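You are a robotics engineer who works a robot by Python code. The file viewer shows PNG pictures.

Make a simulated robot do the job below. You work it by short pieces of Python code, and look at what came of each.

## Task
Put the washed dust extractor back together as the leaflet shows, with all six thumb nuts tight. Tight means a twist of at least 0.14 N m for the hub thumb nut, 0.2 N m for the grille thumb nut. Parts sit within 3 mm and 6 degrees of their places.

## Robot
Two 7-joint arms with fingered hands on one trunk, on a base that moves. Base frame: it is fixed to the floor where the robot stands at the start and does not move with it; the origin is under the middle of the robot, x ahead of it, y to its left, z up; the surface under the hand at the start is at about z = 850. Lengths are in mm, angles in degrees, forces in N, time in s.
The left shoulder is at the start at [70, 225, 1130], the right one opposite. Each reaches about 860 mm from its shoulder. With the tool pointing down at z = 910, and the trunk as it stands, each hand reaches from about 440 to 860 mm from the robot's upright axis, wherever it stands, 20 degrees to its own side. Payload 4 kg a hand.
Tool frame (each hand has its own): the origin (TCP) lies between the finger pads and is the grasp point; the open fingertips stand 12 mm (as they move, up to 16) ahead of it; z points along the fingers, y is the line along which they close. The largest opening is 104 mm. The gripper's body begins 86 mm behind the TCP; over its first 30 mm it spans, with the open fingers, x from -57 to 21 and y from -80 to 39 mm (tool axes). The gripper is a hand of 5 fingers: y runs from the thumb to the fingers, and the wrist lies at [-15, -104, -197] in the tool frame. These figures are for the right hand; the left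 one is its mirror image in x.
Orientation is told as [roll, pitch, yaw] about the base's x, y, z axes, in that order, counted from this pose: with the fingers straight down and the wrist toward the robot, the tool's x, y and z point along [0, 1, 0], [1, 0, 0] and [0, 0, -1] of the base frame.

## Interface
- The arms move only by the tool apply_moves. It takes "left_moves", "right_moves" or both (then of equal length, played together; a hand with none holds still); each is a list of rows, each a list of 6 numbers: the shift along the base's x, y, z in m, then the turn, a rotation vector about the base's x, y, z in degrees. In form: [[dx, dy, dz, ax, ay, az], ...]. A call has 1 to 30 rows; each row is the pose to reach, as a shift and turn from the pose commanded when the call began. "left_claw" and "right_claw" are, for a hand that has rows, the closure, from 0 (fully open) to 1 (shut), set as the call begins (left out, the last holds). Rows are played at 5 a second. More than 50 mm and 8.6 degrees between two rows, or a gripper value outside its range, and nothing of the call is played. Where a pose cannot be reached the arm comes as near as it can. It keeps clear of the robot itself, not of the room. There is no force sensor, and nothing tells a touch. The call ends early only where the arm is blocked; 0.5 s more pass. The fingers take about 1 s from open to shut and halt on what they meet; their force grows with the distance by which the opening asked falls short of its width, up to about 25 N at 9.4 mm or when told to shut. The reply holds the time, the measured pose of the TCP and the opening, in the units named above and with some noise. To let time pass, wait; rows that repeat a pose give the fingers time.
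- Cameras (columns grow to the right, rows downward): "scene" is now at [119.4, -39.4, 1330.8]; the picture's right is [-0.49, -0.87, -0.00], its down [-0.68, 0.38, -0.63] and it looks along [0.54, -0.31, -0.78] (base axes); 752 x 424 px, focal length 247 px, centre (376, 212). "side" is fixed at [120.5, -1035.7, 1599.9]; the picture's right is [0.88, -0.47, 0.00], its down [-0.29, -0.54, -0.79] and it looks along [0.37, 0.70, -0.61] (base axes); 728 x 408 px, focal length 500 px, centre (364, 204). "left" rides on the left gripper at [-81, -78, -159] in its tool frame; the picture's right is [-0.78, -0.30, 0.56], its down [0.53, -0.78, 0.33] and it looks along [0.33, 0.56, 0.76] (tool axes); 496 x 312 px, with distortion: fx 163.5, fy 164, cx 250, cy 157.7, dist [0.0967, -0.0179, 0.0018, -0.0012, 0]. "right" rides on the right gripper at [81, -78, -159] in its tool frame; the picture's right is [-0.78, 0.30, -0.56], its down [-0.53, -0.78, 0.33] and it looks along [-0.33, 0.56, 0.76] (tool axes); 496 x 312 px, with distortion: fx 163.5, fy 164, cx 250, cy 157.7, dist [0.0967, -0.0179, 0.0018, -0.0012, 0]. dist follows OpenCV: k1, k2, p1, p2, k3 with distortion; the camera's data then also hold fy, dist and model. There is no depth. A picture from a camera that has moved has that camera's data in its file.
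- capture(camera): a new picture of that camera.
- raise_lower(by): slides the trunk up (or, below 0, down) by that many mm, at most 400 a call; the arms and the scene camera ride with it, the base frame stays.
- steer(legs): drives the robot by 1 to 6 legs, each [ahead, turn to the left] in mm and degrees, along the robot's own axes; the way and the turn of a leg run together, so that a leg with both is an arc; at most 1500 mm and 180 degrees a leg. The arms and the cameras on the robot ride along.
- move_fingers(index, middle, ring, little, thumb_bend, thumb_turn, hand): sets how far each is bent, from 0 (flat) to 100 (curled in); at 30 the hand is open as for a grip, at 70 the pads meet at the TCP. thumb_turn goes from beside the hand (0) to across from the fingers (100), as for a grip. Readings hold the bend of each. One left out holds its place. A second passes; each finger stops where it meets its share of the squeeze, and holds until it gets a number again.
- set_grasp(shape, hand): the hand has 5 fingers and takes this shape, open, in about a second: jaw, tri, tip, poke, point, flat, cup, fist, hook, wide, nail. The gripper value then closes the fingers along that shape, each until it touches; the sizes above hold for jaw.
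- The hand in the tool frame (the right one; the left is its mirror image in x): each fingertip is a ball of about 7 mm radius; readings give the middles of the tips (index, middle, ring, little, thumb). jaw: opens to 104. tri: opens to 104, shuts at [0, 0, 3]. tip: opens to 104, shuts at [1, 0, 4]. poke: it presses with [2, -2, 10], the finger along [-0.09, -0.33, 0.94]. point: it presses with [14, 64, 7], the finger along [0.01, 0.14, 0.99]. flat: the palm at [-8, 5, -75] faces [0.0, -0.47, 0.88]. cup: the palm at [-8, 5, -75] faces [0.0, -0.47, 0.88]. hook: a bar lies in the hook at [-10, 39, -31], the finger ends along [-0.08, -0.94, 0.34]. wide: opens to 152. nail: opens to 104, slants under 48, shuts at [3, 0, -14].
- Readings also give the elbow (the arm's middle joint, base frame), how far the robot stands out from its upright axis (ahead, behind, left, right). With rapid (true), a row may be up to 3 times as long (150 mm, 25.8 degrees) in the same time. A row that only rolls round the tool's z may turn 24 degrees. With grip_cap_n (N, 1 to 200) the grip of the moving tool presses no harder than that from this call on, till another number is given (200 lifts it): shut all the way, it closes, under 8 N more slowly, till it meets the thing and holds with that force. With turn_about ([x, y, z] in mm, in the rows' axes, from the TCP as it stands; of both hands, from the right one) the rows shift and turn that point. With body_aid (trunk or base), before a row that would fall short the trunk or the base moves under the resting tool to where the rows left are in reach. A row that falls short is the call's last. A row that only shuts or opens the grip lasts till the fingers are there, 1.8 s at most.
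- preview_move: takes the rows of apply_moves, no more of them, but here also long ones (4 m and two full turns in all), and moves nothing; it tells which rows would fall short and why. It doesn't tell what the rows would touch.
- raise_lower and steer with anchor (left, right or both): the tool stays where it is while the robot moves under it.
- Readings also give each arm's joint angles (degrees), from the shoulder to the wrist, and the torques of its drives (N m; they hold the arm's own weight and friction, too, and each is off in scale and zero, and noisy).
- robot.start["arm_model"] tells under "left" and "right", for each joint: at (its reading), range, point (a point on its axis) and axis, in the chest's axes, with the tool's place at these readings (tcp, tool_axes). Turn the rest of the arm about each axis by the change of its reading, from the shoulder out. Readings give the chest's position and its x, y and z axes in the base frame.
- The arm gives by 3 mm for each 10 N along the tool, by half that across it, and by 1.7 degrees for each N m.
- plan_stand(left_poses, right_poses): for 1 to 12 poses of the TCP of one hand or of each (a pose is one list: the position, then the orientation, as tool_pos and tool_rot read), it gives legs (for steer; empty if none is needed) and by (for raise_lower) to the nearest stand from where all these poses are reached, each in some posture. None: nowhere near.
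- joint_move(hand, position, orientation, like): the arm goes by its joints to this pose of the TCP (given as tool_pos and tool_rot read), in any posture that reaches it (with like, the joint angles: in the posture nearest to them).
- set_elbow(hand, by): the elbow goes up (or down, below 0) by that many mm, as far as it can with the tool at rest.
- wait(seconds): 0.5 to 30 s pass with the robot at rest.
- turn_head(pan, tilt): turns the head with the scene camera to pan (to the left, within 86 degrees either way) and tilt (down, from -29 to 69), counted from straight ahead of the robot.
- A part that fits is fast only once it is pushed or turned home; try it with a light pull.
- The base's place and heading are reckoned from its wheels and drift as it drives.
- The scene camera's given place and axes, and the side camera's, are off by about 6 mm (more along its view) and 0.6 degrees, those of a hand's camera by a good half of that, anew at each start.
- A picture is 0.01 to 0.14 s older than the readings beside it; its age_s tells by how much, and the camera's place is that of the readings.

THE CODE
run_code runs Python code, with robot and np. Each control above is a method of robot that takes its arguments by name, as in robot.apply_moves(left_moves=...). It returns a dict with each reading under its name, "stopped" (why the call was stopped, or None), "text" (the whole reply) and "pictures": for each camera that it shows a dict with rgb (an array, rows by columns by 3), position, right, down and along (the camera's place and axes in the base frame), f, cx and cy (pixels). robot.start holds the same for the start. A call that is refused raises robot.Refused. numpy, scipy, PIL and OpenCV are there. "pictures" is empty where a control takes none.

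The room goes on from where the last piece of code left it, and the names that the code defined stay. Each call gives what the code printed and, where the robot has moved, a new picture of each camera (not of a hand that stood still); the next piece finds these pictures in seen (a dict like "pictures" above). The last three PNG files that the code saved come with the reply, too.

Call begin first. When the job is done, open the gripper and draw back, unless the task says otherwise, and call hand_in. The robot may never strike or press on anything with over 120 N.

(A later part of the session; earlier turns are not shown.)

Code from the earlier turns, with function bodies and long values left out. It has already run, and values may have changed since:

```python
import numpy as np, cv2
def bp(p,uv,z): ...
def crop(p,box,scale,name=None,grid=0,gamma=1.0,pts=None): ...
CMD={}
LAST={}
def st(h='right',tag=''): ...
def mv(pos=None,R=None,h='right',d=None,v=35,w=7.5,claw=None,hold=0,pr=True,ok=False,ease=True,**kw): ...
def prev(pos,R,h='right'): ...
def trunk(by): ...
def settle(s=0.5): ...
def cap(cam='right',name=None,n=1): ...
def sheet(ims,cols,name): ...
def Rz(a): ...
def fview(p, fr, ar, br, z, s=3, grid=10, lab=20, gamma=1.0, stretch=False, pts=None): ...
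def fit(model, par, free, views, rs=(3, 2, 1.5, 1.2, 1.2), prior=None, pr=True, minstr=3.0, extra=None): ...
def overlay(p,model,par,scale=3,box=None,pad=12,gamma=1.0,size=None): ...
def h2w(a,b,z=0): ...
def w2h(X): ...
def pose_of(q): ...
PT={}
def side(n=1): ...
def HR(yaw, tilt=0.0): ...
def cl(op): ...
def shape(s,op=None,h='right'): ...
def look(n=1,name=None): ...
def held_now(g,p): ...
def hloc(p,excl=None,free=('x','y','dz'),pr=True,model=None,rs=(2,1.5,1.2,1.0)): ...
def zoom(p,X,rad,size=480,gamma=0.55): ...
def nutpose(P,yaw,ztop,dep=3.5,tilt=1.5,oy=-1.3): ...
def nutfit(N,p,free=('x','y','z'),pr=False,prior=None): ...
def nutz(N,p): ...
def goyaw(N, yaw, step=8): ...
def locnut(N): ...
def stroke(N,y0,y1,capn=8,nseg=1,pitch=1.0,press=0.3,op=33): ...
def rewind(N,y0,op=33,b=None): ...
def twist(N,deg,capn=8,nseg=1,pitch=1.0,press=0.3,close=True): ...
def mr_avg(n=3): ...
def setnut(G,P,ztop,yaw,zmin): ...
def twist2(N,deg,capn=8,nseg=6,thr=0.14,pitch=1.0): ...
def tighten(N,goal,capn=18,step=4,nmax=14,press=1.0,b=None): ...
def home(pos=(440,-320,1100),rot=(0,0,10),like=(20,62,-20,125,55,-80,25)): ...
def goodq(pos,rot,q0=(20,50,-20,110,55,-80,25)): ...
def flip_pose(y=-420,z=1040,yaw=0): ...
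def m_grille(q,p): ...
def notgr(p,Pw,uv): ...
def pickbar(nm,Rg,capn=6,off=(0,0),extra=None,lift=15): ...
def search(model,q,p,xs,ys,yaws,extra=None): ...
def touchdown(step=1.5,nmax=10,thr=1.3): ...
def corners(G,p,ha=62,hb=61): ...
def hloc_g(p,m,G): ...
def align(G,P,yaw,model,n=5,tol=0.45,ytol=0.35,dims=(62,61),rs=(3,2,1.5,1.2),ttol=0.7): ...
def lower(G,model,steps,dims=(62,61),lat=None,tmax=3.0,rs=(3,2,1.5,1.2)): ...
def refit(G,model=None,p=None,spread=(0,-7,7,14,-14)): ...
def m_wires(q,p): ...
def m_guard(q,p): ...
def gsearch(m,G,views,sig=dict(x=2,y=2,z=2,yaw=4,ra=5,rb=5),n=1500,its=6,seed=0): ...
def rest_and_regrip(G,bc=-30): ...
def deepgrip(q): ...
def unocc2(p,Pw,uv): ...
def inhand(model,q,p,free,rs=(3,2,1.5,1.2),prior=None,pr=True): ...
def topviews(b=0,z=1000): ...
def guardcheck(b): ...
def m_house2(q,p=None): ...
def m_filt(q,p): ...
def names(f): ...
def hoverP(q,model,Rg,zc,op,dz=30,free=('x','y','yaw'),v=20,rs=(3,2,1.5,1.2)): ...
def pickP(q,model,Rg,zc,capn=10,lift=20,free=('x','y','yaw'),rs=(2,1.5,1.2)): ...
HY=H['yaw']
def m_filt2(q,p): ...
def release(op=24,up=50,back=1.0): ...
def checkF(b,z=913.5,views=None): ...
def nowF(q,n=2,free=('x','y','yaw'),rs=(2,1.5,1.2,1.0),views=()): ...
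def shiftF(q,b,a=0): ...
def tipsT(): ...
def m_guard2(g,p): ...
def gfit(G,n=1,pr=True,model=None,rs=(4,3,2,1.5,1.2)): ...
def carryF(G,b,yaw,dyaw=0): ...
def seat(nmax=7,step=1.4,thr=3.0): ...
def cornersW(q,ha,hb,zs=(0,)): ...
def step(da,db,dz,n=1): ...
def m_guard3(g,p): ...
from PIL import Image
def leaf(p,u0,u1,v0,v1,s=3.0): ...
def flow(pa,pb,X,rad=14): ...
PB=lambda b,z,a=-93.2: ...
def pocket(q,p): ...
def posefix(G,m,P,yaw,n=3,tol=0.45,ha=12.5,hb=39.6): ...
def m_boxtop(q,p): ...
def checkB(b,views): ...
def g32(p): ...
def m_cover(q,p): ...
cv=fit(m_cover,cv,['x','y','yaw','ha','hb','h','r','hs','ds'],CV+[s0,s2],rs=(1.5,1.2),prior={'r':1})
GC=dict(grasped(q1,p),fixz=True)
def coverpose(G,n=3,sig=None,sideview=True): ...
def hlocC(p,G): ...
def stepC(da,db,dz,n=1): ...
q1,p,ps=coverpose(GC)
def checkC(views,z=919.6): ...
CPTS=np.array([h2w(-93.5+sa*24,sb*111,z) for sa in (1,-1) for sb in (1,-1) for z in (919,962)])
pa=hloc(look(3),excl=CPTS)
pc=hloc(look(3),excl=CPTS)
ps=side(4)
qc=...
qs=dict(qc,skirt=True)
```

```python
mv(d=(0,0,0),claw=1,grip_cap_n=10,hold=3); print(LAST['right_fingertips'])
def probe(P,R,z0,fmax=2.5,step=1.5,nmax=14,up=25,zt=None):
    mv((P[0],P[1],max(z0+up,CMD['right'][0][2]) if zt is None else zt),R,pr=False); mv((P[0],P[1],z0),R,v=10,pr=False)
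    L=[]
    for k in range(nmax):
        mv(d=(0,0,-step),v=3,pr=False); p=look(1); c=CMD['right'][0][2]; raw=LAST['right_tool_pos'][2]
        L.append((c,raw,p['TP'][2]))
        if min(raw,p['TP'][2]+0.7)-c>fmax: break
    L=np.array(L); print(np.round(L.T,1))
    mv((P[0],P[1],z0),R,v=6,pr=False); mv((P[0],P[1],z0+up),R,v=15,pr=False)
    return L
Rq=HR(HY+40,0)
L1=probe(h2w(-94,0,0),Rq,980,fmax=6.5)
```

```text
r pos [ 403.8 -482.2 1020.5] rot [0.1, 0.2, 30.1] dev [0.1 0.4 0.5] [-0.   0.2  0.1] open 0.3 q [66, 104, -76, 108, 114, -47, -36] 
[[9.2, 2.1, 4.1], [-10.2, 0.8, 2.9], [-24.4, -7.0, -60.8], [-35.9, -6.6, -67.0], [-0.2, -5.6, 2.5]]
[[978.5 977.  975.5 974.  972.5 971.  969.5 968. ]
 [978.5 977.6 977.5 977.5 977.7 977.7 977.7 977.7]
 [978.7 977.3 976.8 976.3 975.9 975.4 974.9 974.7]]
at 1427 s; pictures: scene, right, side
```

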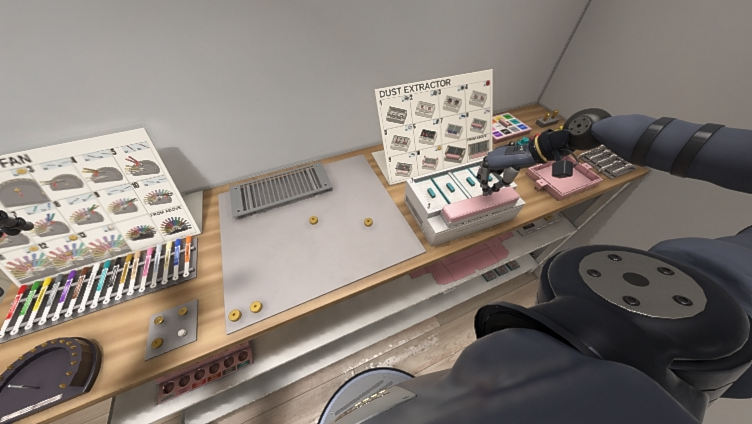

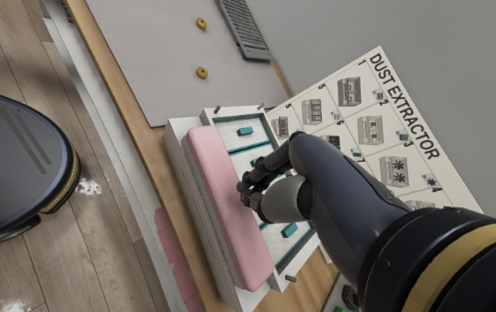

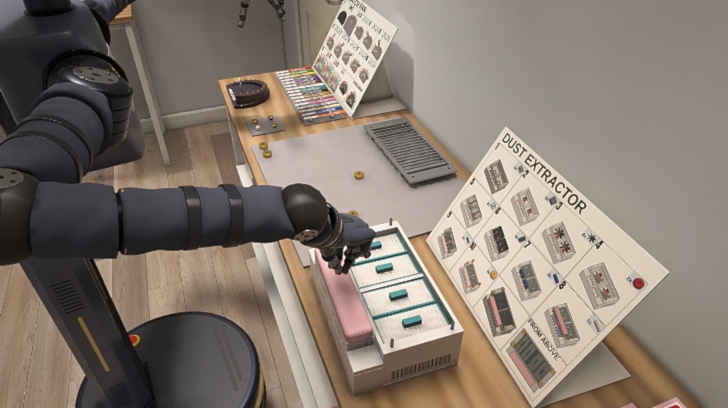

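```python
Rd=HR(HY,0)
print('deck'); L2=probe(h2w(-103,131,0),Rd,938,zt=1000,up=60,fmax=2.2)
print('rim'); L3=probe(h2w(-3,137,0),HR(HY+90,0),961,zt=1000,up=40,fmax=2.2)
mv((480,-290,1000),HR(40))
print('mat'); L4=probe((560,-250,0),HR(20),875,zt=950,up=60,fmax=2.2)
```

```text
deck
[[936.5 935.  933.5]
 [937.2 936.9 937.2]
 [937.2 935.9 936. ]]
rim
[[959.5 958.  956.5 955. ]
 [958.6 958.  957.9 957.8]
 [958.9 958.1 957.5 957. ]]
 r pos [ 480.6 -290.1  999.3] rot [0.2, -0.2, 40.0] dev [ 0.6 -0.1 -0.7] [ 0.3 -0.   0. ] open 0.3 q [64, 78, -71, 116, 84, -50, -3] 
mat
[[873.5 872.  870.5 869.  867.5 866. ]
 [874.3 873.3 872.1 870.  869.5 869. ]
 [874.1 872.4 870.9 869.9 868.6 867.9]]
at 1454 s; pictures: scene, right, side
```

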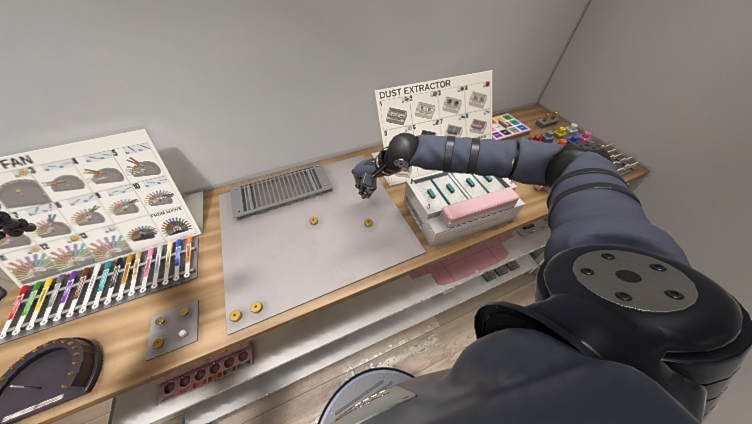

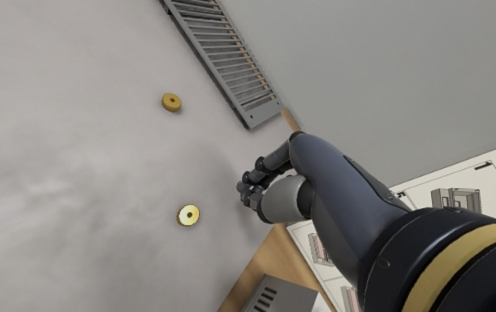

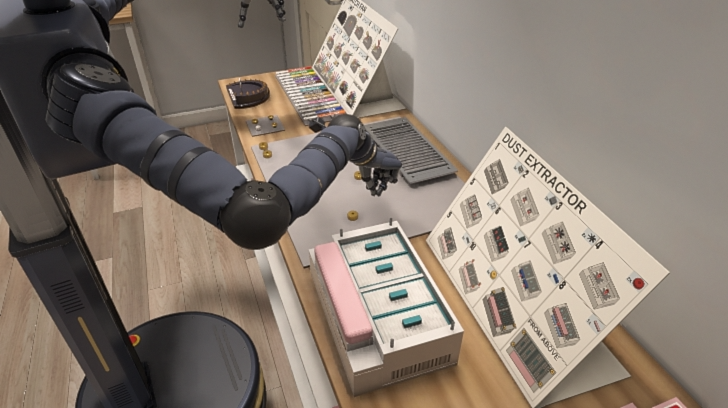

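```python
mv((480,-330,1010),HR(40))
Rq=HR(HY+60,0)
P=h2w(-94.5,101,0)
mv((P[0],P[1],1005),Rq); mv((P[0],P[1],980),Rq,v=10)
s0=side(4)
L=[]
for k in range(5):
    mv(d=(0,0,-1.4),v=3,pr=False); L.append((CMD['right'][0][2],LAST['right_tool_pos'][2]))
    if L[-1][1]-L[-1][0]>3: break
print(np.round(np.array(L).T,1))
s1=side(4)
mv((P[0],P[1],980),Rq,v=4,pr=False); mv((P[0],P[1],1010),Rq,v=15)
d1=np.abs(g32(s1)-g32(s0)).mean(2)
sheet([Image.fromarray(np.clip(d1[200:408,280:500]*6,0,255).astype(np.uint8)).convert('RGB').resize((660,624)),zoom(s1,h2w(-94,-20,940),130,size=660,gamma=0.8)],2,'a.png')
```

```text
r pos [ 480.8 -328.6 1009.9] rot [-0.1, 0.2, 40.1] dev [ 0.8  1.4 -0.1] [-0.2  0.1  0.1] open 0.3 q [65, 81, -70, 113, 92, -51, -12] 
 r pos [ 371.9 -394.9 1005. ] rot [-0.2, -0.2, 50.7] dev [-0.6  0.7  0. ] [ 0.  -0.3 -0.2] open 0.3 q [68, 103, -81, 118, 115, -48, -47] 
 r pos [ 371.7 -394.4  980.1] rot [-0.1, -0.1, 50.7] dev [-0.8  1.2  0.1] [ 0.  -0.1 -0.2] open 0.3 q [66, 102, -84, 118, 115, -44, -50] 
[[978.6 977.2 975.8 974.4]
 [978.6 978.3 978.2 978. ]]
 r pos [ 371.3 -396.7 1008.6] rot [-0.1, -0.1, 50.7] dev [-1.2 -1.1 -1.4] [ 0.  -0.1 -0.2] open 0.3 q [68, 103, -80, 118, 116, -49, -48]
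at 1463 s; pictures: scene, right, side, a.png
```

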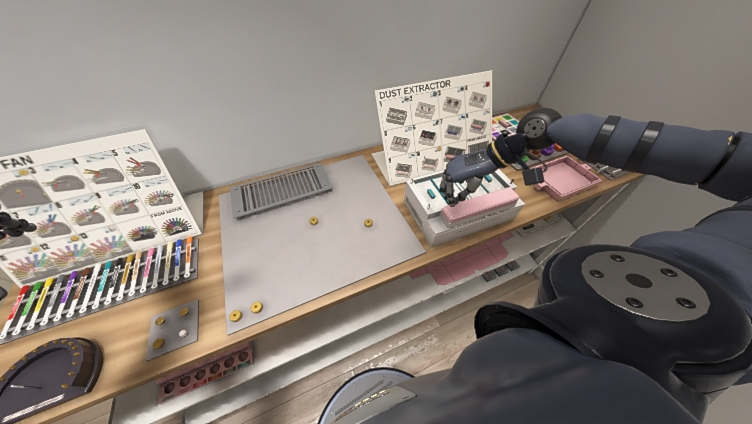

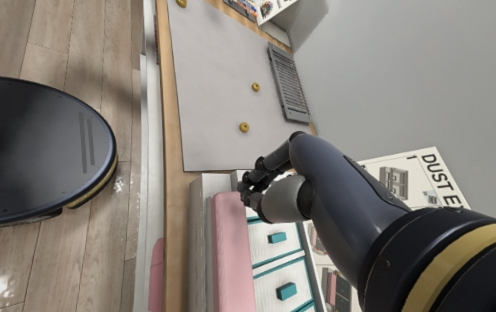

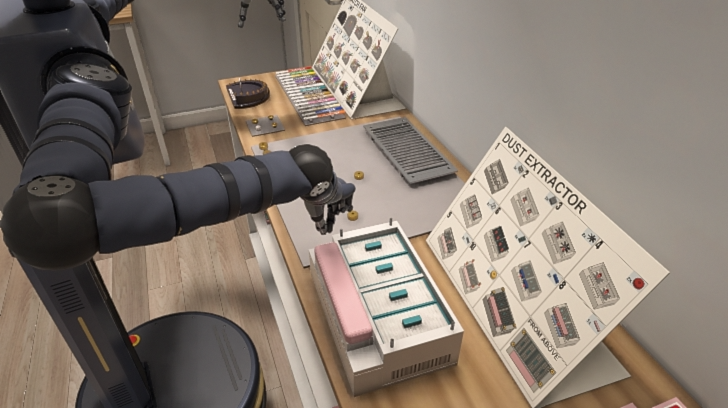

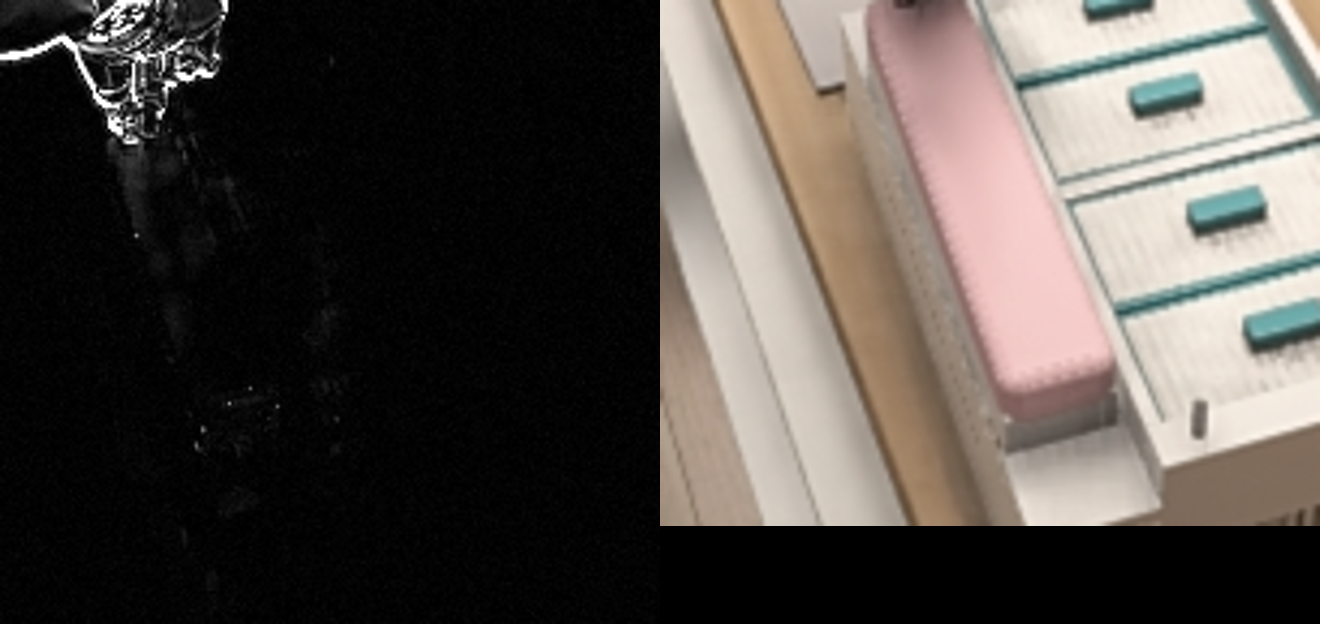

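```python
ZM_TRUE=856.6
mv((480,-330,1010),HR(40))
mv((640,-120,970),HR(-5.7))
rr=robot.set_grasp(shape='wide',hand='right'); print(rr['right_opening'],rr['right_fingertips'],rr['right_bend'])
for c in (0.0,0.05,0.1,0.15):
    mv(d=(0,0,0),claw=c,hold=3,pr=False,grip_cap_n=20); print(c,LAST['right_opening'],LAST['right_fingertips'],LAST['right_bend'])
mv(d=(0,0,0),claw=0.0,hold=3,pr=False)
print(prev((776,-46,905),HR(-5.7))); print(prev((776,-46,862),HR(-5.7)))
print(LAST['chest position'],LAST['trunk travel left (down, up)'])
```

```text
r pos [ 480.4 -329.  1009.1] rot [0.2, 0.1, 40.2] dev [ 0.4  1.  -0.9] [0.1 0.2 0.2] open 0.3 q [68, 82, -74, 112, 93, -50, -13] 
 r pos [ 640.2 -121.3  971.4] rot [0.1, 0.1, -5.6] dev [ 0.2 -1.3  1.4] [0.1 0.1 0.1] open 0.3 q [70, 30, -75, 90, 40, -77, 65] 
145.4 [[6.9, 79.1, -11.0], [-10.6, 80.4, -10.9], [-29.4, 75.0, -12.7], [-46.3, 65.9, -25.2], [-2.0, -79.8, -12.3]] [17.0, 17.0, 19.0, 20.0, 0.0, 100.0]
0.0 151.7 [[6.9, 82.1, -13.5], [-11.4, 82.7, -13.6], [-27.3, 83.2, -17.6], [-45.8, 77.7, -38.1], [-0.1, -84.1, -14.7]] [14.0, 16.0, 13.0, 0.0, 0.0, 100.0]
0.05 143.3 [[6.0, 79.2, -10.9], [-10.4, 79.3, -9.3], [-27.0, 80.7, -13.6], [-45.4, 74.8, -34.1], [0.2, -80.0, -10.9]] [17.0, 19.0, 16.0, 3.0, 0.0, 100.0]
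0.1 138.1 [[6.1, 74.9, -7.9], [-10.7, 76.1, -6.7], [-27.0, 76.1, -10.0], [-43.7, 72.2, -31.0], [0.2, -76.2, -8.3]] [21.0, 21.0, 19.0, 10.0, 0.0, 100.0]
0.15 128.6 [[5.5, 71.1, -4.1], [-10.9, 72.1, -3.9], [-27.8, 71.7, -7.1], [-42.5, 68.6, -28.3], [-0.5, -71.9, -6.6]] [23.0, 23.0, 22.0, 15.0, 0.0, 100.0]
every row is in reach
right fingertips at the last pose, as now bent (base frame): [[859.0, -48.0, 919.0], [857.0, -65.0, 918.0], [857.0, -81.0, 922.0], [847.0, -98.0, 941.0], [692.0, -38.0, 920.0]]
right hand would fall short: row 1 (row 1: the arm is stretched; short by 12.0 mm and 0.0 degrees; the last pose is in reach with the trunk moved by -50.0 mm; with body_aid the robot looks for a place from which the rows are in reach)
right fingertips at the last pose, as now bent (base frame): [[859.0, -48.0, 876.0], [857.0, -65.0, 875.0], [857.0, -81.0, 879.0], [847.0, -98.0, 898.0], [692.0, -38.0, 877.0]]
[-0.1, 1.6, 1249.8] [-743.0, 197.0]
at 1475 s; pictures: scene, right, side
```

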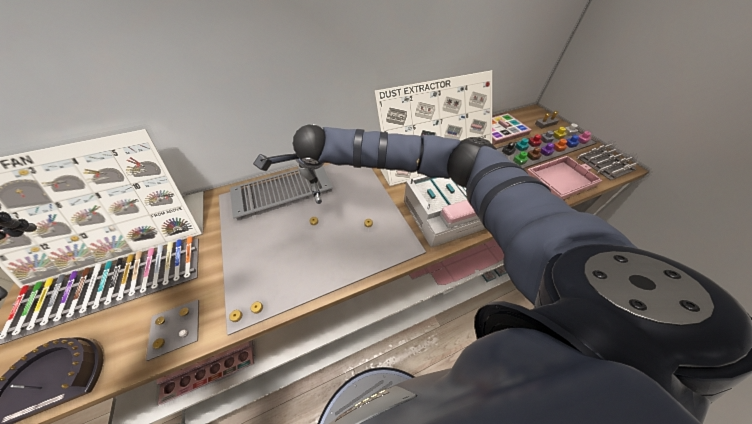

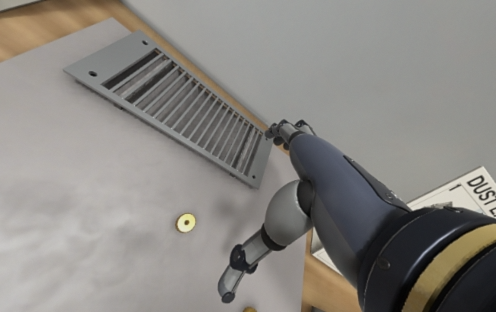

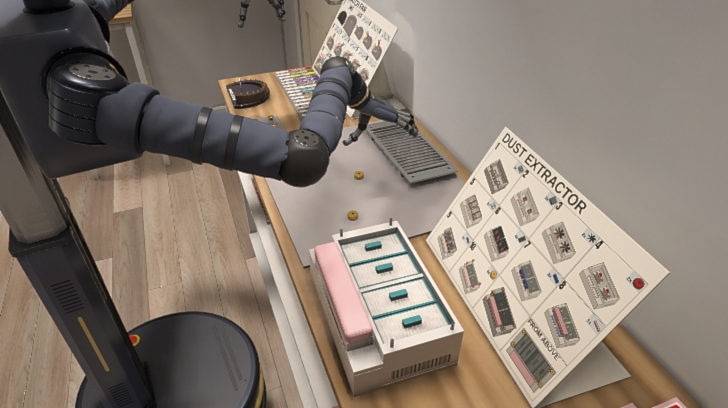

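```python
mv((690,-110,950),HR(-5.7)); pa=look(4)
mv((700,-30,950),HR(-5.7)); pb=look(4)
gr=dict(PT['gr'])
gr=fit(m_grille,gr,['x','y','z','yaw'],[pa,pb],rs=(2,1.5,1.2))
fr=dict(x=gr['x'],y=gr['y'],yaw=gr['yaw'])
try:
    im1=fview(pb,fr,(40,140),(-60,200),855,s=4)
except Exception as ex:
    print('ERR',ex); im1=fview(pb,(gr['x'],gr['y'],gr['yaw']),(40,140),(-60,200),855,s=4)
im1.save('a.png'); print(im1.size)
```

```text
r pos [ 688.5 -109.3  951.5] rot [0.0, 0.2, -5.5] dev [-1.5  0.7  1.5] [0.  0.2 0.2] open 151.2 q [70, 23, -75, 74, 40, -70, 59] 
 r pos [701.2 -30.2 950.2] rot [0.0, 0.1, -5.5] dev [ 1.2 -0.2  0.2] [0.  0.1 0.2] open 151.2 q [72, 10, -77, 63, 38, -71, 62] 
x=775.72(0.10) y=-45.63(0.07) z=876.68(0.15) yaw=-5.72(0.04) n 243 res 0.13
ERR 2
(1040, 400)
at 1477 s; pictures: scene, right, side, a.png
```

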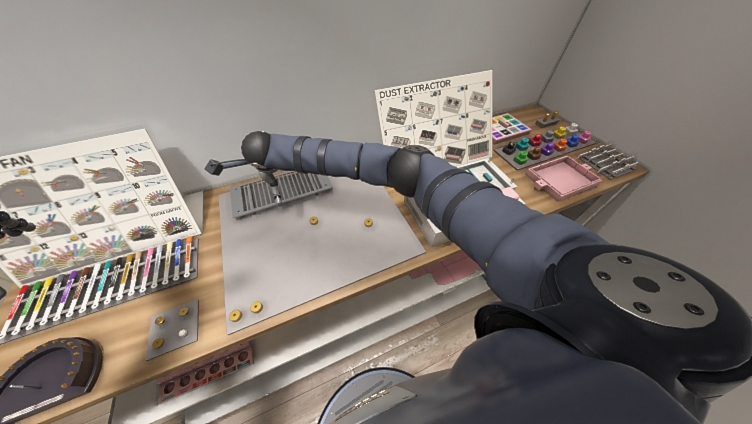

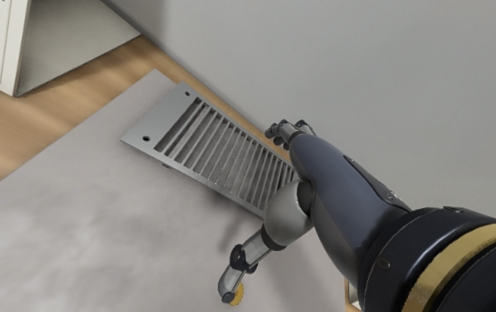

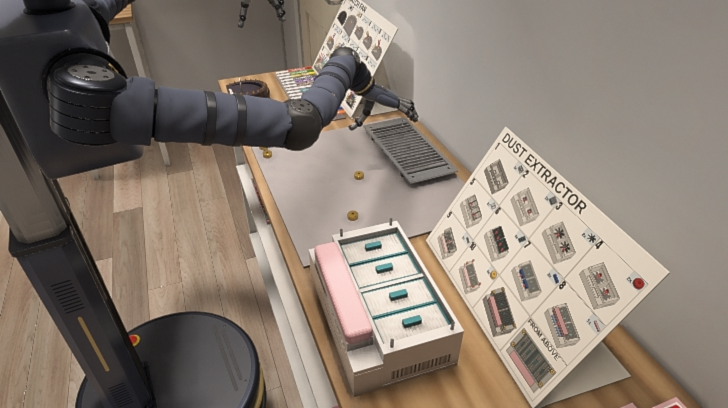

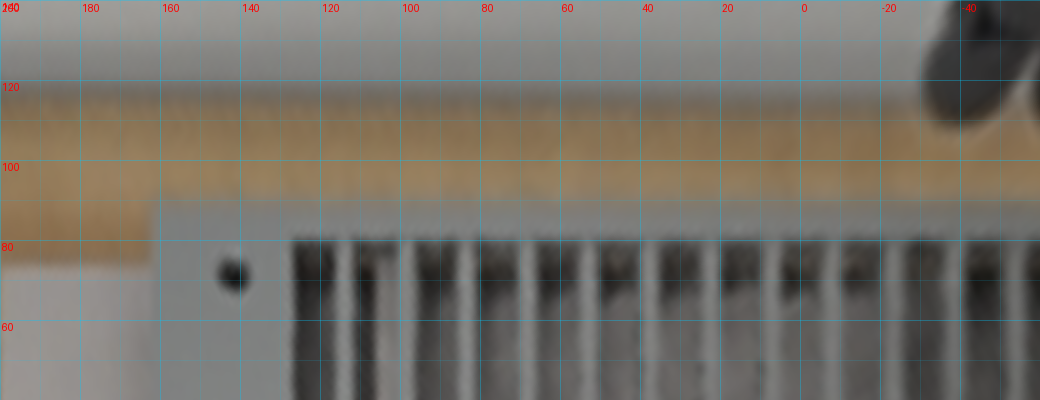

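```python
PT['gr']=gr
mv((700,-50,1030),HR(-5.7)); trunk(-70); st()
Rg=HR(-5.7,0.5)
print(prev((776,-46,865),Rg))
mv((770,-46,940),Rg,v=20); mv((776,-46,895),Rg,v=12)
p=look(3); q=fit(m_grille,gr,['x','y','z','yaw'],[p],rs=(2,1.5,1.2),prior={'z':0.7})
print('rel',p['TR'].T@(np.array([q['x'],q['y'],q['z']])-p['TP']))
ps=side(3)
sheet([overlay(p,m_grille,q,size=800),zoom(ps,(776,-46,900),130,size=700,gamma=0.8)],2,'a.png')
```

```text
r pos [ 698.7  -50.7 1029.6] rot [0.1, 0.1, -5.5] dev [-1.3 -0.7 -0.4] [0.1 0.1 0.2] open 151.2 q [79, 14, -74, 69, 44, -78, 59] 
 r pos [699.5 -49.9 960.7] rot [0.1, 0.1, -5.5] dev [0. 0. 0.] [0. 0. 0.] open 151.2 q [78, 14, -74, 69, 44, -78, 59] 
every row is in reach
right fingertips at the last pose, as now bent (base frame): [[859.0, -49.0, 880.0], [857.0, -66.0, 879.0], [857.0, -82.0, 883.0], [847.0, -99.0, 902.0], [693.0, -38.0, 879.0]]
 r pos [769.9 -46.5 939. ] rot [0.1, -0.6, -5.9] dev [-0.1 -0.5 -1. ] [ 0.1 -0.1 -0.2] open 151.2 q [80, 1, -72, 38, 44, -65, 46] 
 r pos [776.6 -45.6 893. ] rot [0.1, -0.6, -5.9] dev [ 0.6  0.4 -2. ] [ 0.1 -0.1 -0.2] open 151.2 q [78, -2, -78, 30, 48, -57, 46] 
x=776.22(0.05) y=-45.55(0.05) z=876.92(0.11) yaw=-5.66(0.03) n 120 res 0.13
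rel [-0.1  0.5 16.7]
at 1483 s; pictures: scene, right, left, side, a.png
```

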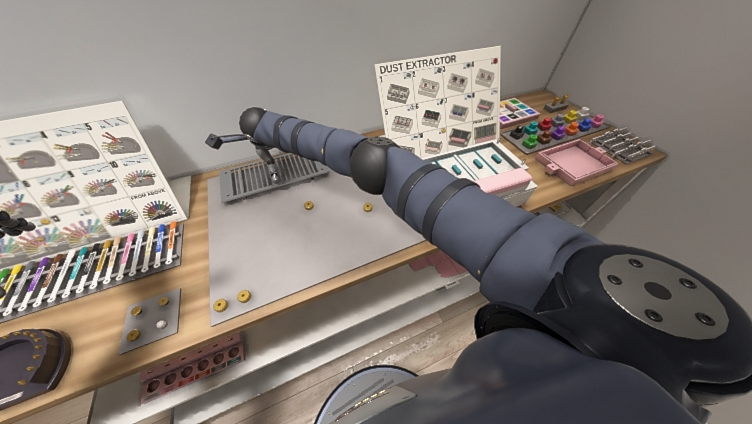

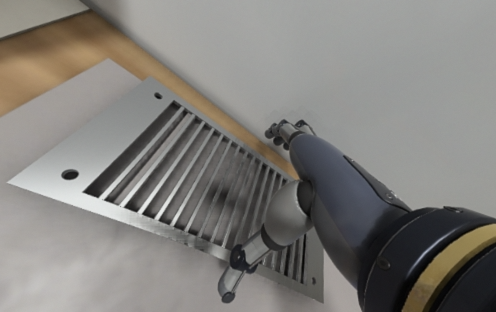

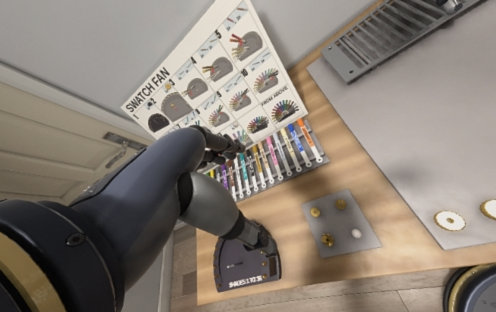

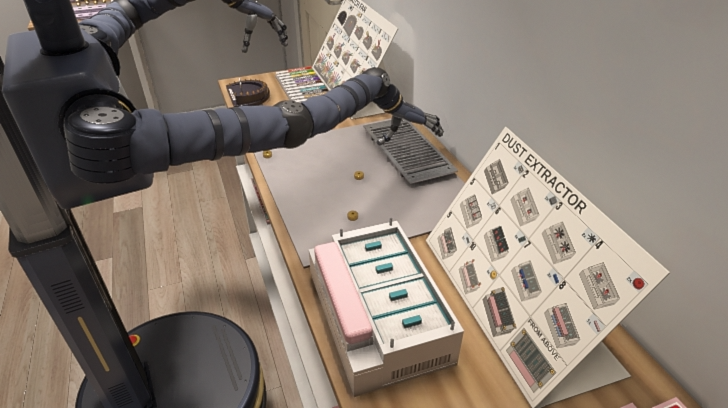

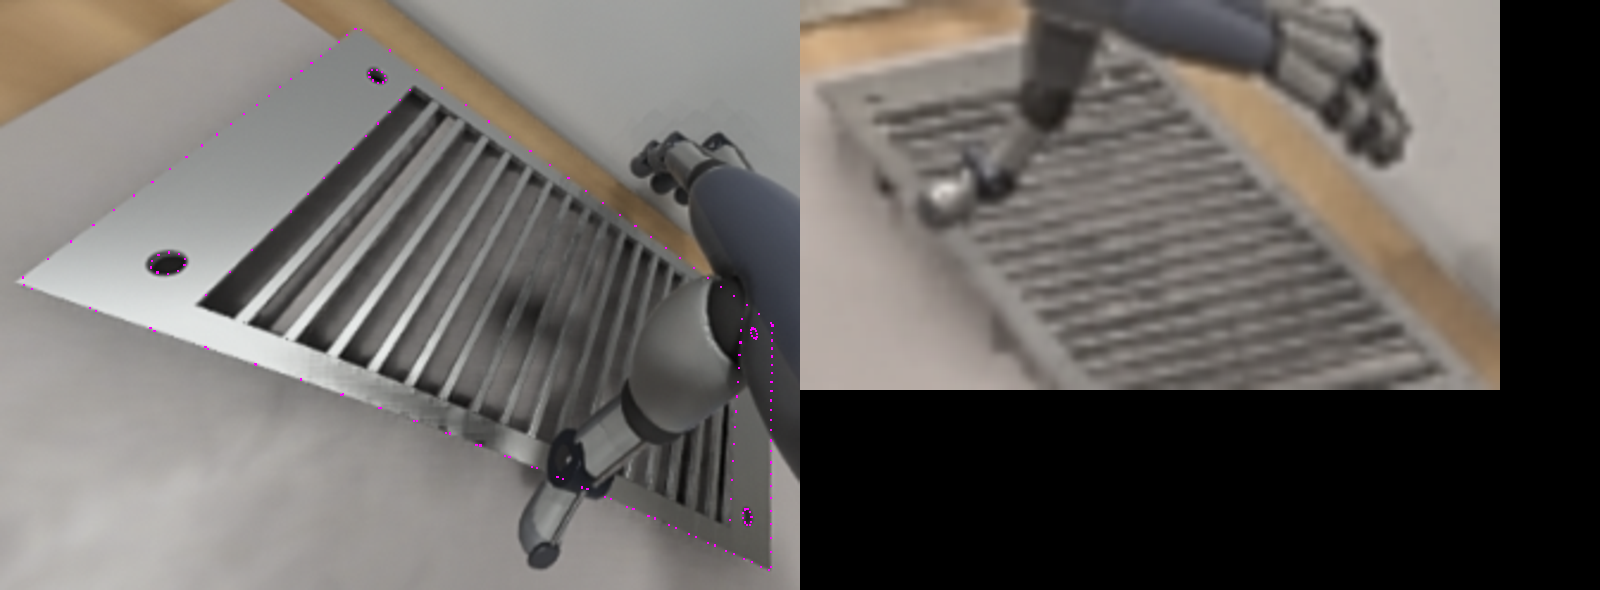

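```python
mv((776.0,-45.8,880),Rg,v=8,pr=False); mv((776.0,-45.8,868.3),Rg,v=5)
p=look(2); q=fit(m_grille,gr,['x','y','z','yaw'],[p],rs=(2,1.5,1.2),prior={'z':0.7})
print('rel',p['TR'].T@(np.array([q['x'],q['y'],q['z']])-p['TP']))
mv(d=(0,0,0),claw=0.08,hold=2,pr=False)
mv(d=(0,0,0),claw=0.3,grip_cap_n=12,hold=4); print(LAST['right_fingertips'],LAST['right_bend'])
p1=look(3); s1=side(3)
q=fit(m_grille,q,['x','y','z','yaw','ra','rb'],[p1],rs=(2,1.5,1.2))
sheet([zoom(p1,p1['TP']+p1['TR']@np.array([0,-70,-10]),40,size=600,gamma=0.7),zoom(s1,(776,-46,885),110,size=900,gamma=0.8)],2,'a.png')
```

```text
r pos [774.3 -47.3 867.5] rot [0.1, -0.6, -6.0] dev [-1.7 -1.5 -0.8] [ 0.1 -0.1 -0.3] open 151.2 q [76, -3, -78, 27, 46, -54, 45] 
x=776.44(0.06) y=-46.32(0.06) z=876.99(0.13) yaw=-5.79(0.03) n 106 res 0.14
rel [ 0.8  1.3 -9.2]
 r pos [776.5 -46.6 870. ] rot [0.1, -0.8, -5.8] dev [ 0.5 -0.8  1.7] [ 0.1 -0.3 -0.1] open 134.7 q [76, -4, -78, 26, 46, -54, 45] 
[[5.7, 74.7, -8.0], [-11.7, 75.3, -6.4], [-26.1, 75.4, -9.8], [-42.6, 63.8, -23.8], [0.1, -74.2, -7.6]] [20.0, 21.0, 19.0, 21.0, 0.0, 100.0]
x=776.59(0.06) y=-45.32(0.12) z=877.12(0.13) yaw=-5.82(0.03) ra=-0.33(0.13) rb=-0.47(0.22) n 100 res 0.16
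at 1489 s; pictures: scene, right, side, a.png
```

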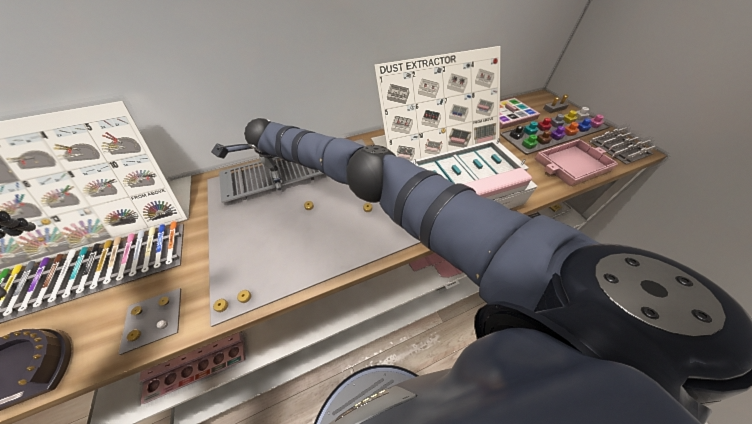

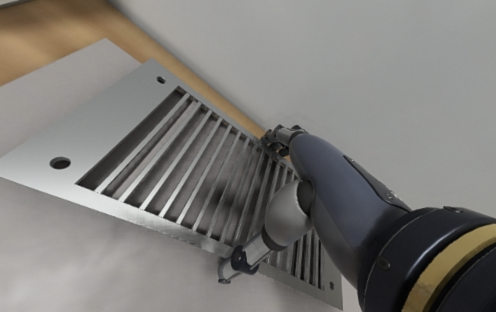

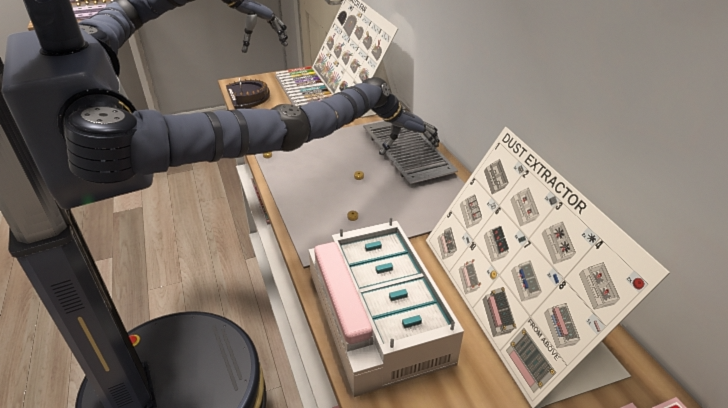

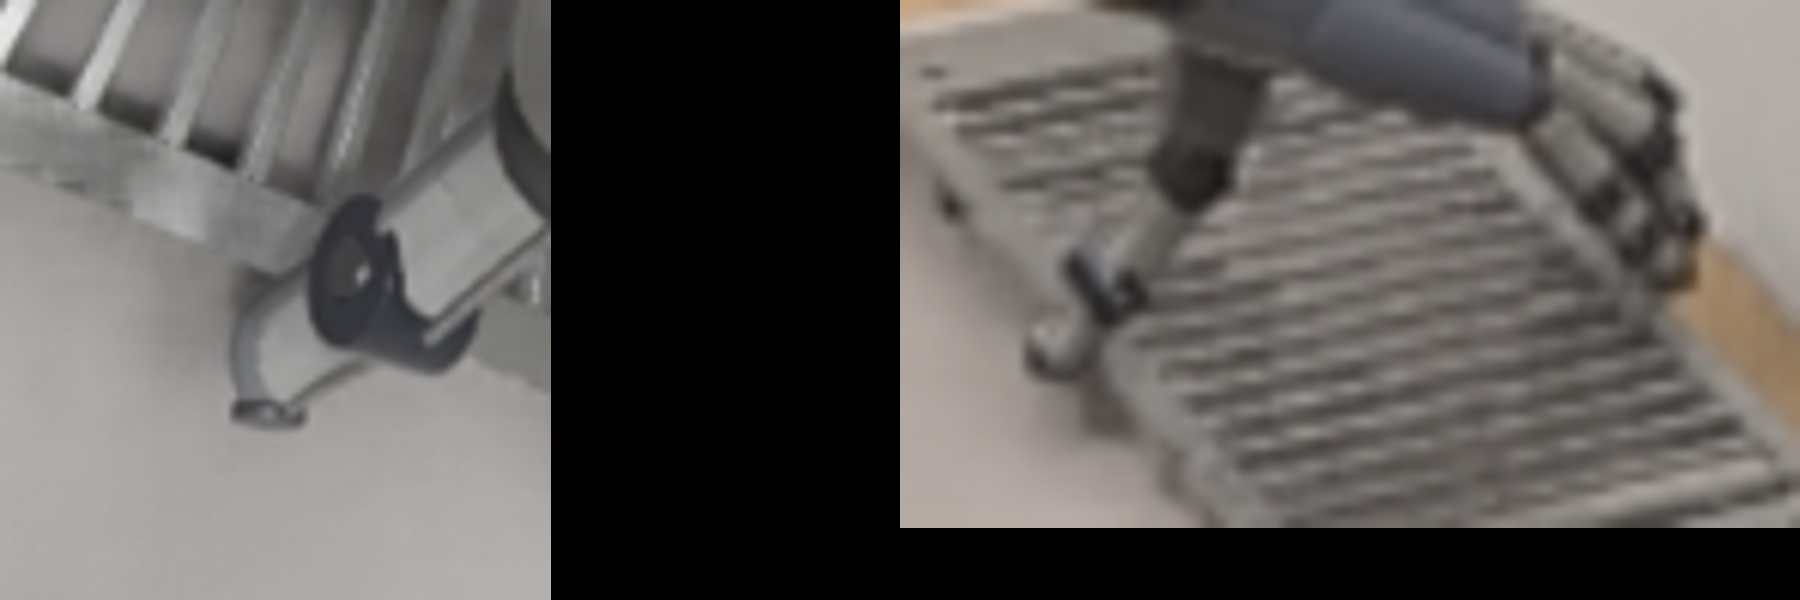

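```python
def grpose(q,dz=0,n=2,V=None,free=('x','y','z','yaw','ra','rb'),rs=(4,3,2,1.5,1.2)):
    p=look(n); q1=fit(m_grille,dict(q,z=q['z']+dz),list(free),[p],rs=rs,pr=False)
    rel=p['TR'].T@(np.array([q1['x'],q1['y'],q1['z']])-p['TP'])
    print([round(float(q1[k]),2) for k in ['x','y','z','yaw','ra','rb']],'rel',np.round(rel,2),'res %.2f n %d'%(q1['_res'],q1['_n']),'op',LAST['right_opening'])
    return q1,p
mv(d=(0,0,7),v=3)
q1,p=grpose(q,3)
for k in range(3):
    settle(1.0); q1,p=grpose(q1)
print(LAST['right_fingertips'])
overlay(p,m_grille,q1,size=800).save('a.png')
```

```text
r pos [778.8 -47.2 877.3] rot [0.2, -0.3, -6.0] dev [ 2.8 -1.4  2. ] [ 0.2  0.2 -0.3] open 131.7 q [77, -4, -77, 25, 47, -55, 44] 
[775.95, -45.74, 879.36, -5.69, -0.01, -2.08] rel [ 0.8 -1.5 -2.5] res 0.09 n 111 op 131.7
[773.18, -45.76, 878.56, -5.73, 0.09, -2.52] rel [ 0.8 -3.2 -0. ] res 0.10 n 95 op 126.1
[773.08, -45.75, 878.52, -5.68, 0.09, -2.62] rel [ 0.8 -3.3  0.1] res 0.11 n 95 op 125.8
[773.05, -45.69, 878.52, -5.67, 0.08, -2.62] rel [ 0.8 -3.3  0.1] res 0.10 n 97 op 125.8
[[6.1, 70.3, -3.9], [-11.0, 70.8, -3.0], [-26.5, 73.2, -9.0], [-42.5, 59.7, -21.9], [0.5, -67.3, -2.7]]
at 1493 s; pictures: scene, right, side, a.png
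```

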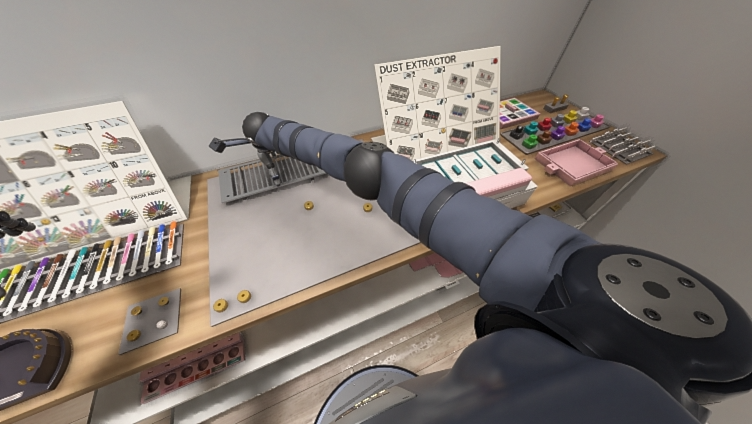

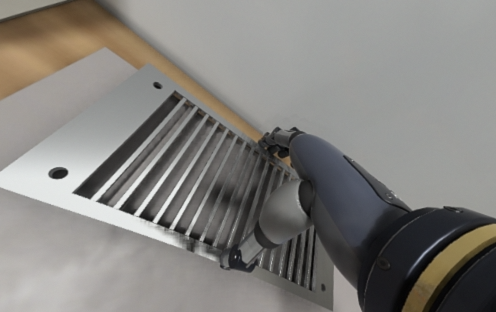

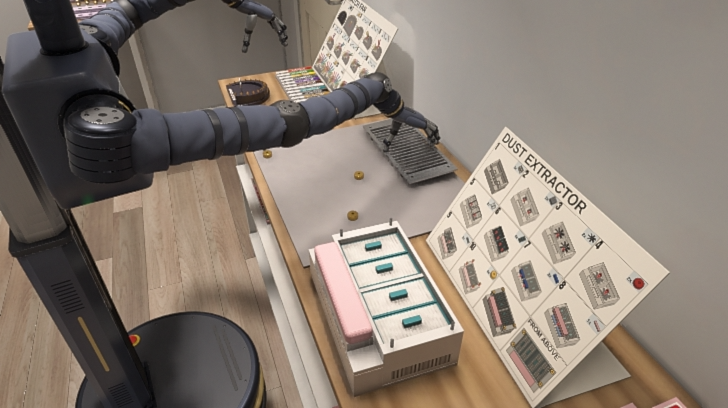

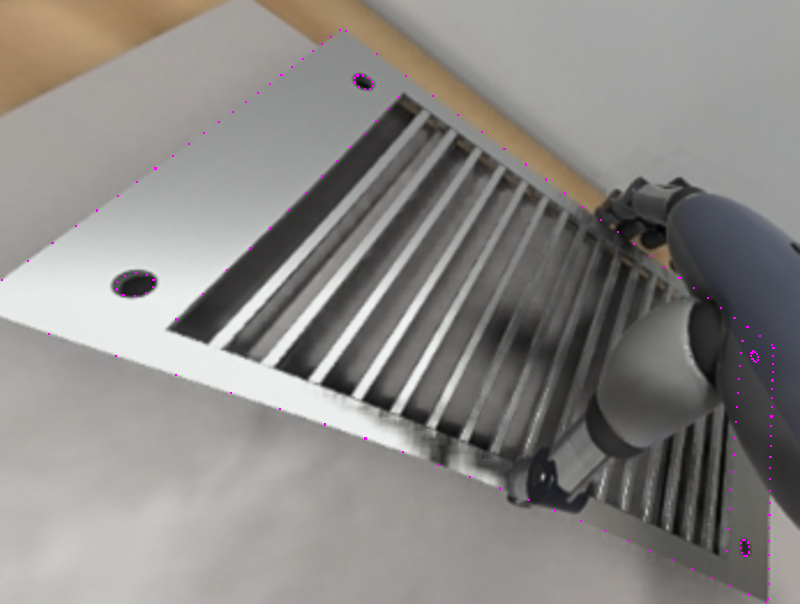

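```python
mv(d=(0,0,-3.5),v=3,pr=False)
mv(d=(0,0,0),claw=0.0,hold=4)
mv(d=(0,0,30),v=8,pr=False); mv((720,-60,960),Rg,v=20)
gr,p=grpose(dict(gr,x=773.5)); gr.update(ra=0,rb=0); PT['gr']=gr
shape('nail',20)
mv((600,-200,1000),HR(84))
print(LAST['right_fingertips'],LAST['right_opening'],LAST['right_bend'])
p=look(5); ps=side(4); pl_=cap('left',n=3); pS=cap('scene',n=4)
T=p['TP']+p['TR']@np.array([2,0,-14])
sheet([zoom(p,T,32,size=600,gamma=0.6),zoom(pS,T,60,size=600,gamma=0.6),zoom(ps,T,60,size=600,gamma=0.6)],3,'a.png')
```

```text
r pos [776.2 -47.2 871.2] rot [-0.1, -0.6, -6.0] dev [ 0.2 -1.4 -0.6] [-0.1 -0.1 -0.3] open 151.3 q [77, -4, -77, 26, 46, -54, 44] 
 r pos [720.2 -61.6 959.7] rot [-0.1, -0.7, -6.1] dev [ 0.2 -1.6 -0.3] [-0.1 -0.2 -0.4] open 151.3 q [81, 13, -77, 63, 46, -74, 57] 
[775.86, -45.62, 868.98, -5.29, 2.76, 0.86] rel [20.9 52.8 92. ] res 0.23 n 100 op 151.3
 r pos [ 599.1 -201.   999. ] rot [-0.1, -0.2, 83.9] dev [-0.9 -1.  -1. ] [ 0.2 -0.1 -0.1] open 19.8 q [76, 41, -62, 73, 105, -82, -55] 
[[3.2, 16.3, -13.4], [-9.2, -4.0, -47.4], [-25.1, -7.2, -55.4], [-36.3, -7.6, -61.4], [3.1, -18.2, -14.3]] 19.8 [72.0, 93.0, 95.0, 96.0, 50.0, 100.0]
at 1506 s; pictures: scene, right, side, a.png
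```

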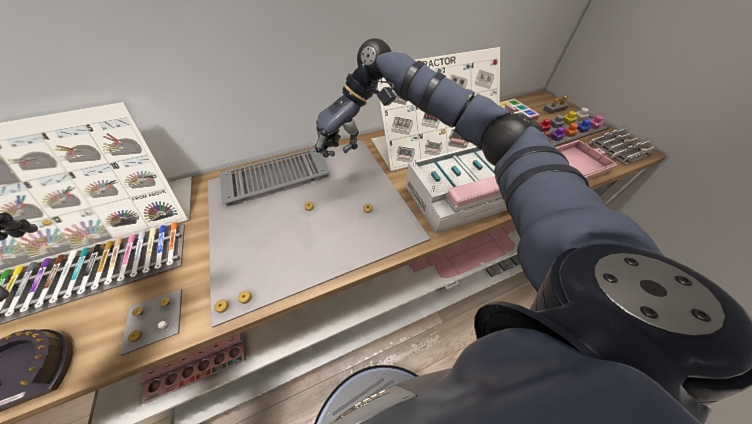

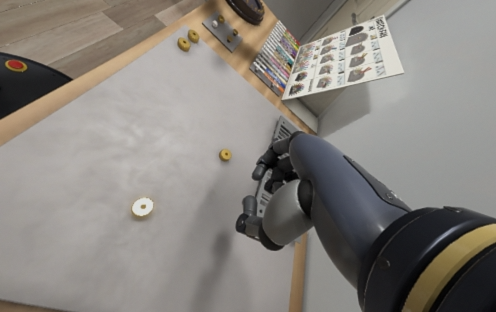

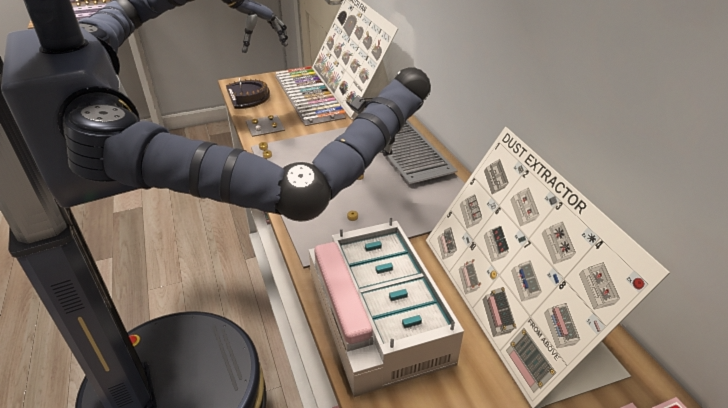

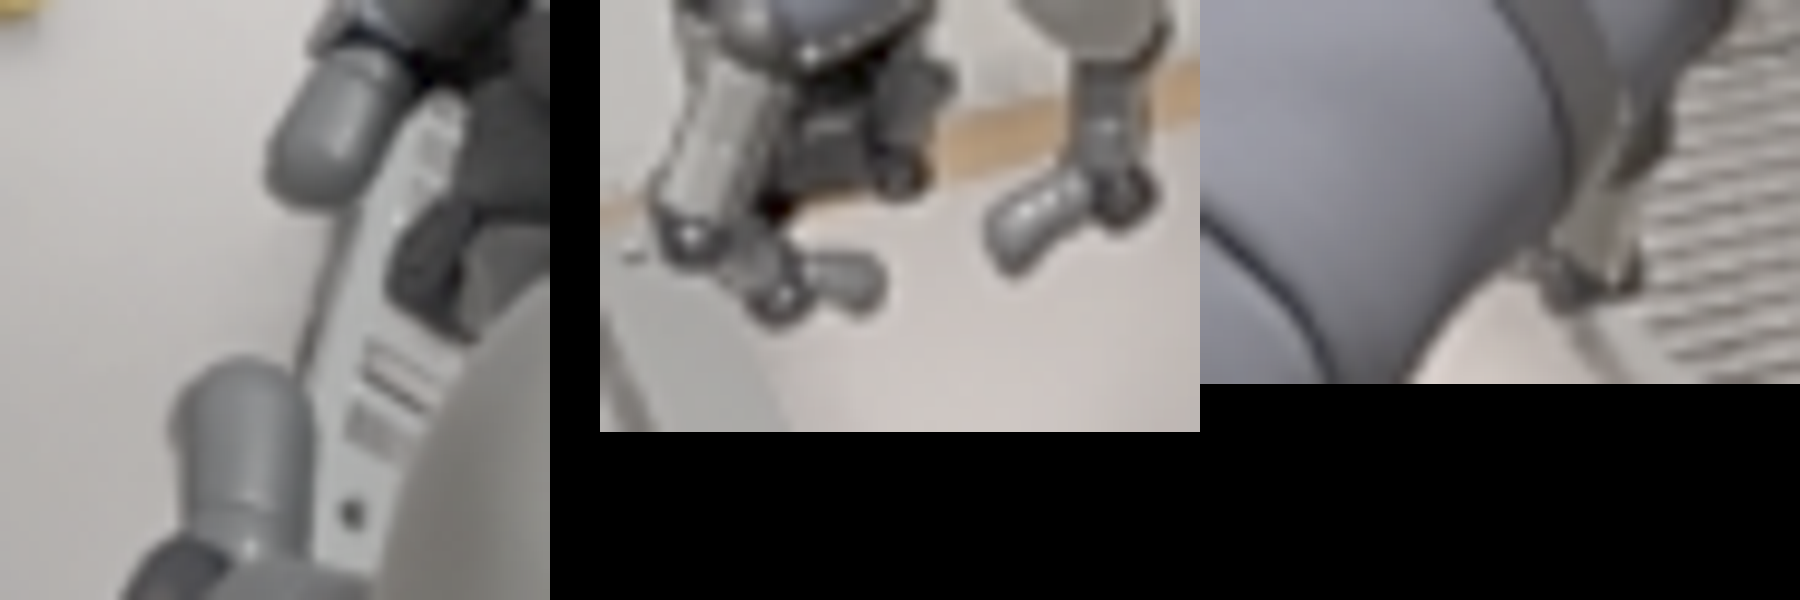

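```python
pS=cap('scene',n=3); pLf=cap('left',n=3); ps=side(3)
def tri2(pa,ua,pb,ub):
    A=[];B=[]
    for p,u in ((pa,ua),(pb,ub)):
        o=np.array(p['position'],float); X=np.array(bp(p,np.array(u,float),855.0)).ravel()[:3]; d=X-o; d/=np.linalg.norm(d)
        M=np.eye(3)-np.outer(d,d); A.append(M); B.append(M@o)
    return np.linalg.solve(sum(A),sum(B))
print('scene BR',np.round(bp(pS,np.array([186.,218]),855.3)),'stand',np.round(bp(pS,np.array([191.,178]),855.3)))
sheet([crop(pS,(100,80,260,240),4,grid=20),crop(pLf,(150,0,400,160),3,grid=20),crop(ps,(290,0,450,160),4,grid=20)],3,'a.png')
print(LAST['left_tool_pos'],LAST['left_tool_rot'],LAST['left_shape'],LAST['left_joint angles'],CMD['left'][0],LAST['stands out'])
```

```text
scene BR [721. 207. 855.] stand [885. 182. 855.]
[519.9, 330.6, 1081.0] [0.1, 0.0, -0.1] jaw [77.1, 70.8, -56.3, 115.0, 70.5, -83.5, 40.7] [ 520.8  330.8 1081.9] [664.0, 270.0, 606.0, 505.0]
at 1506 s; pictures: none, as the robot has not moved
```

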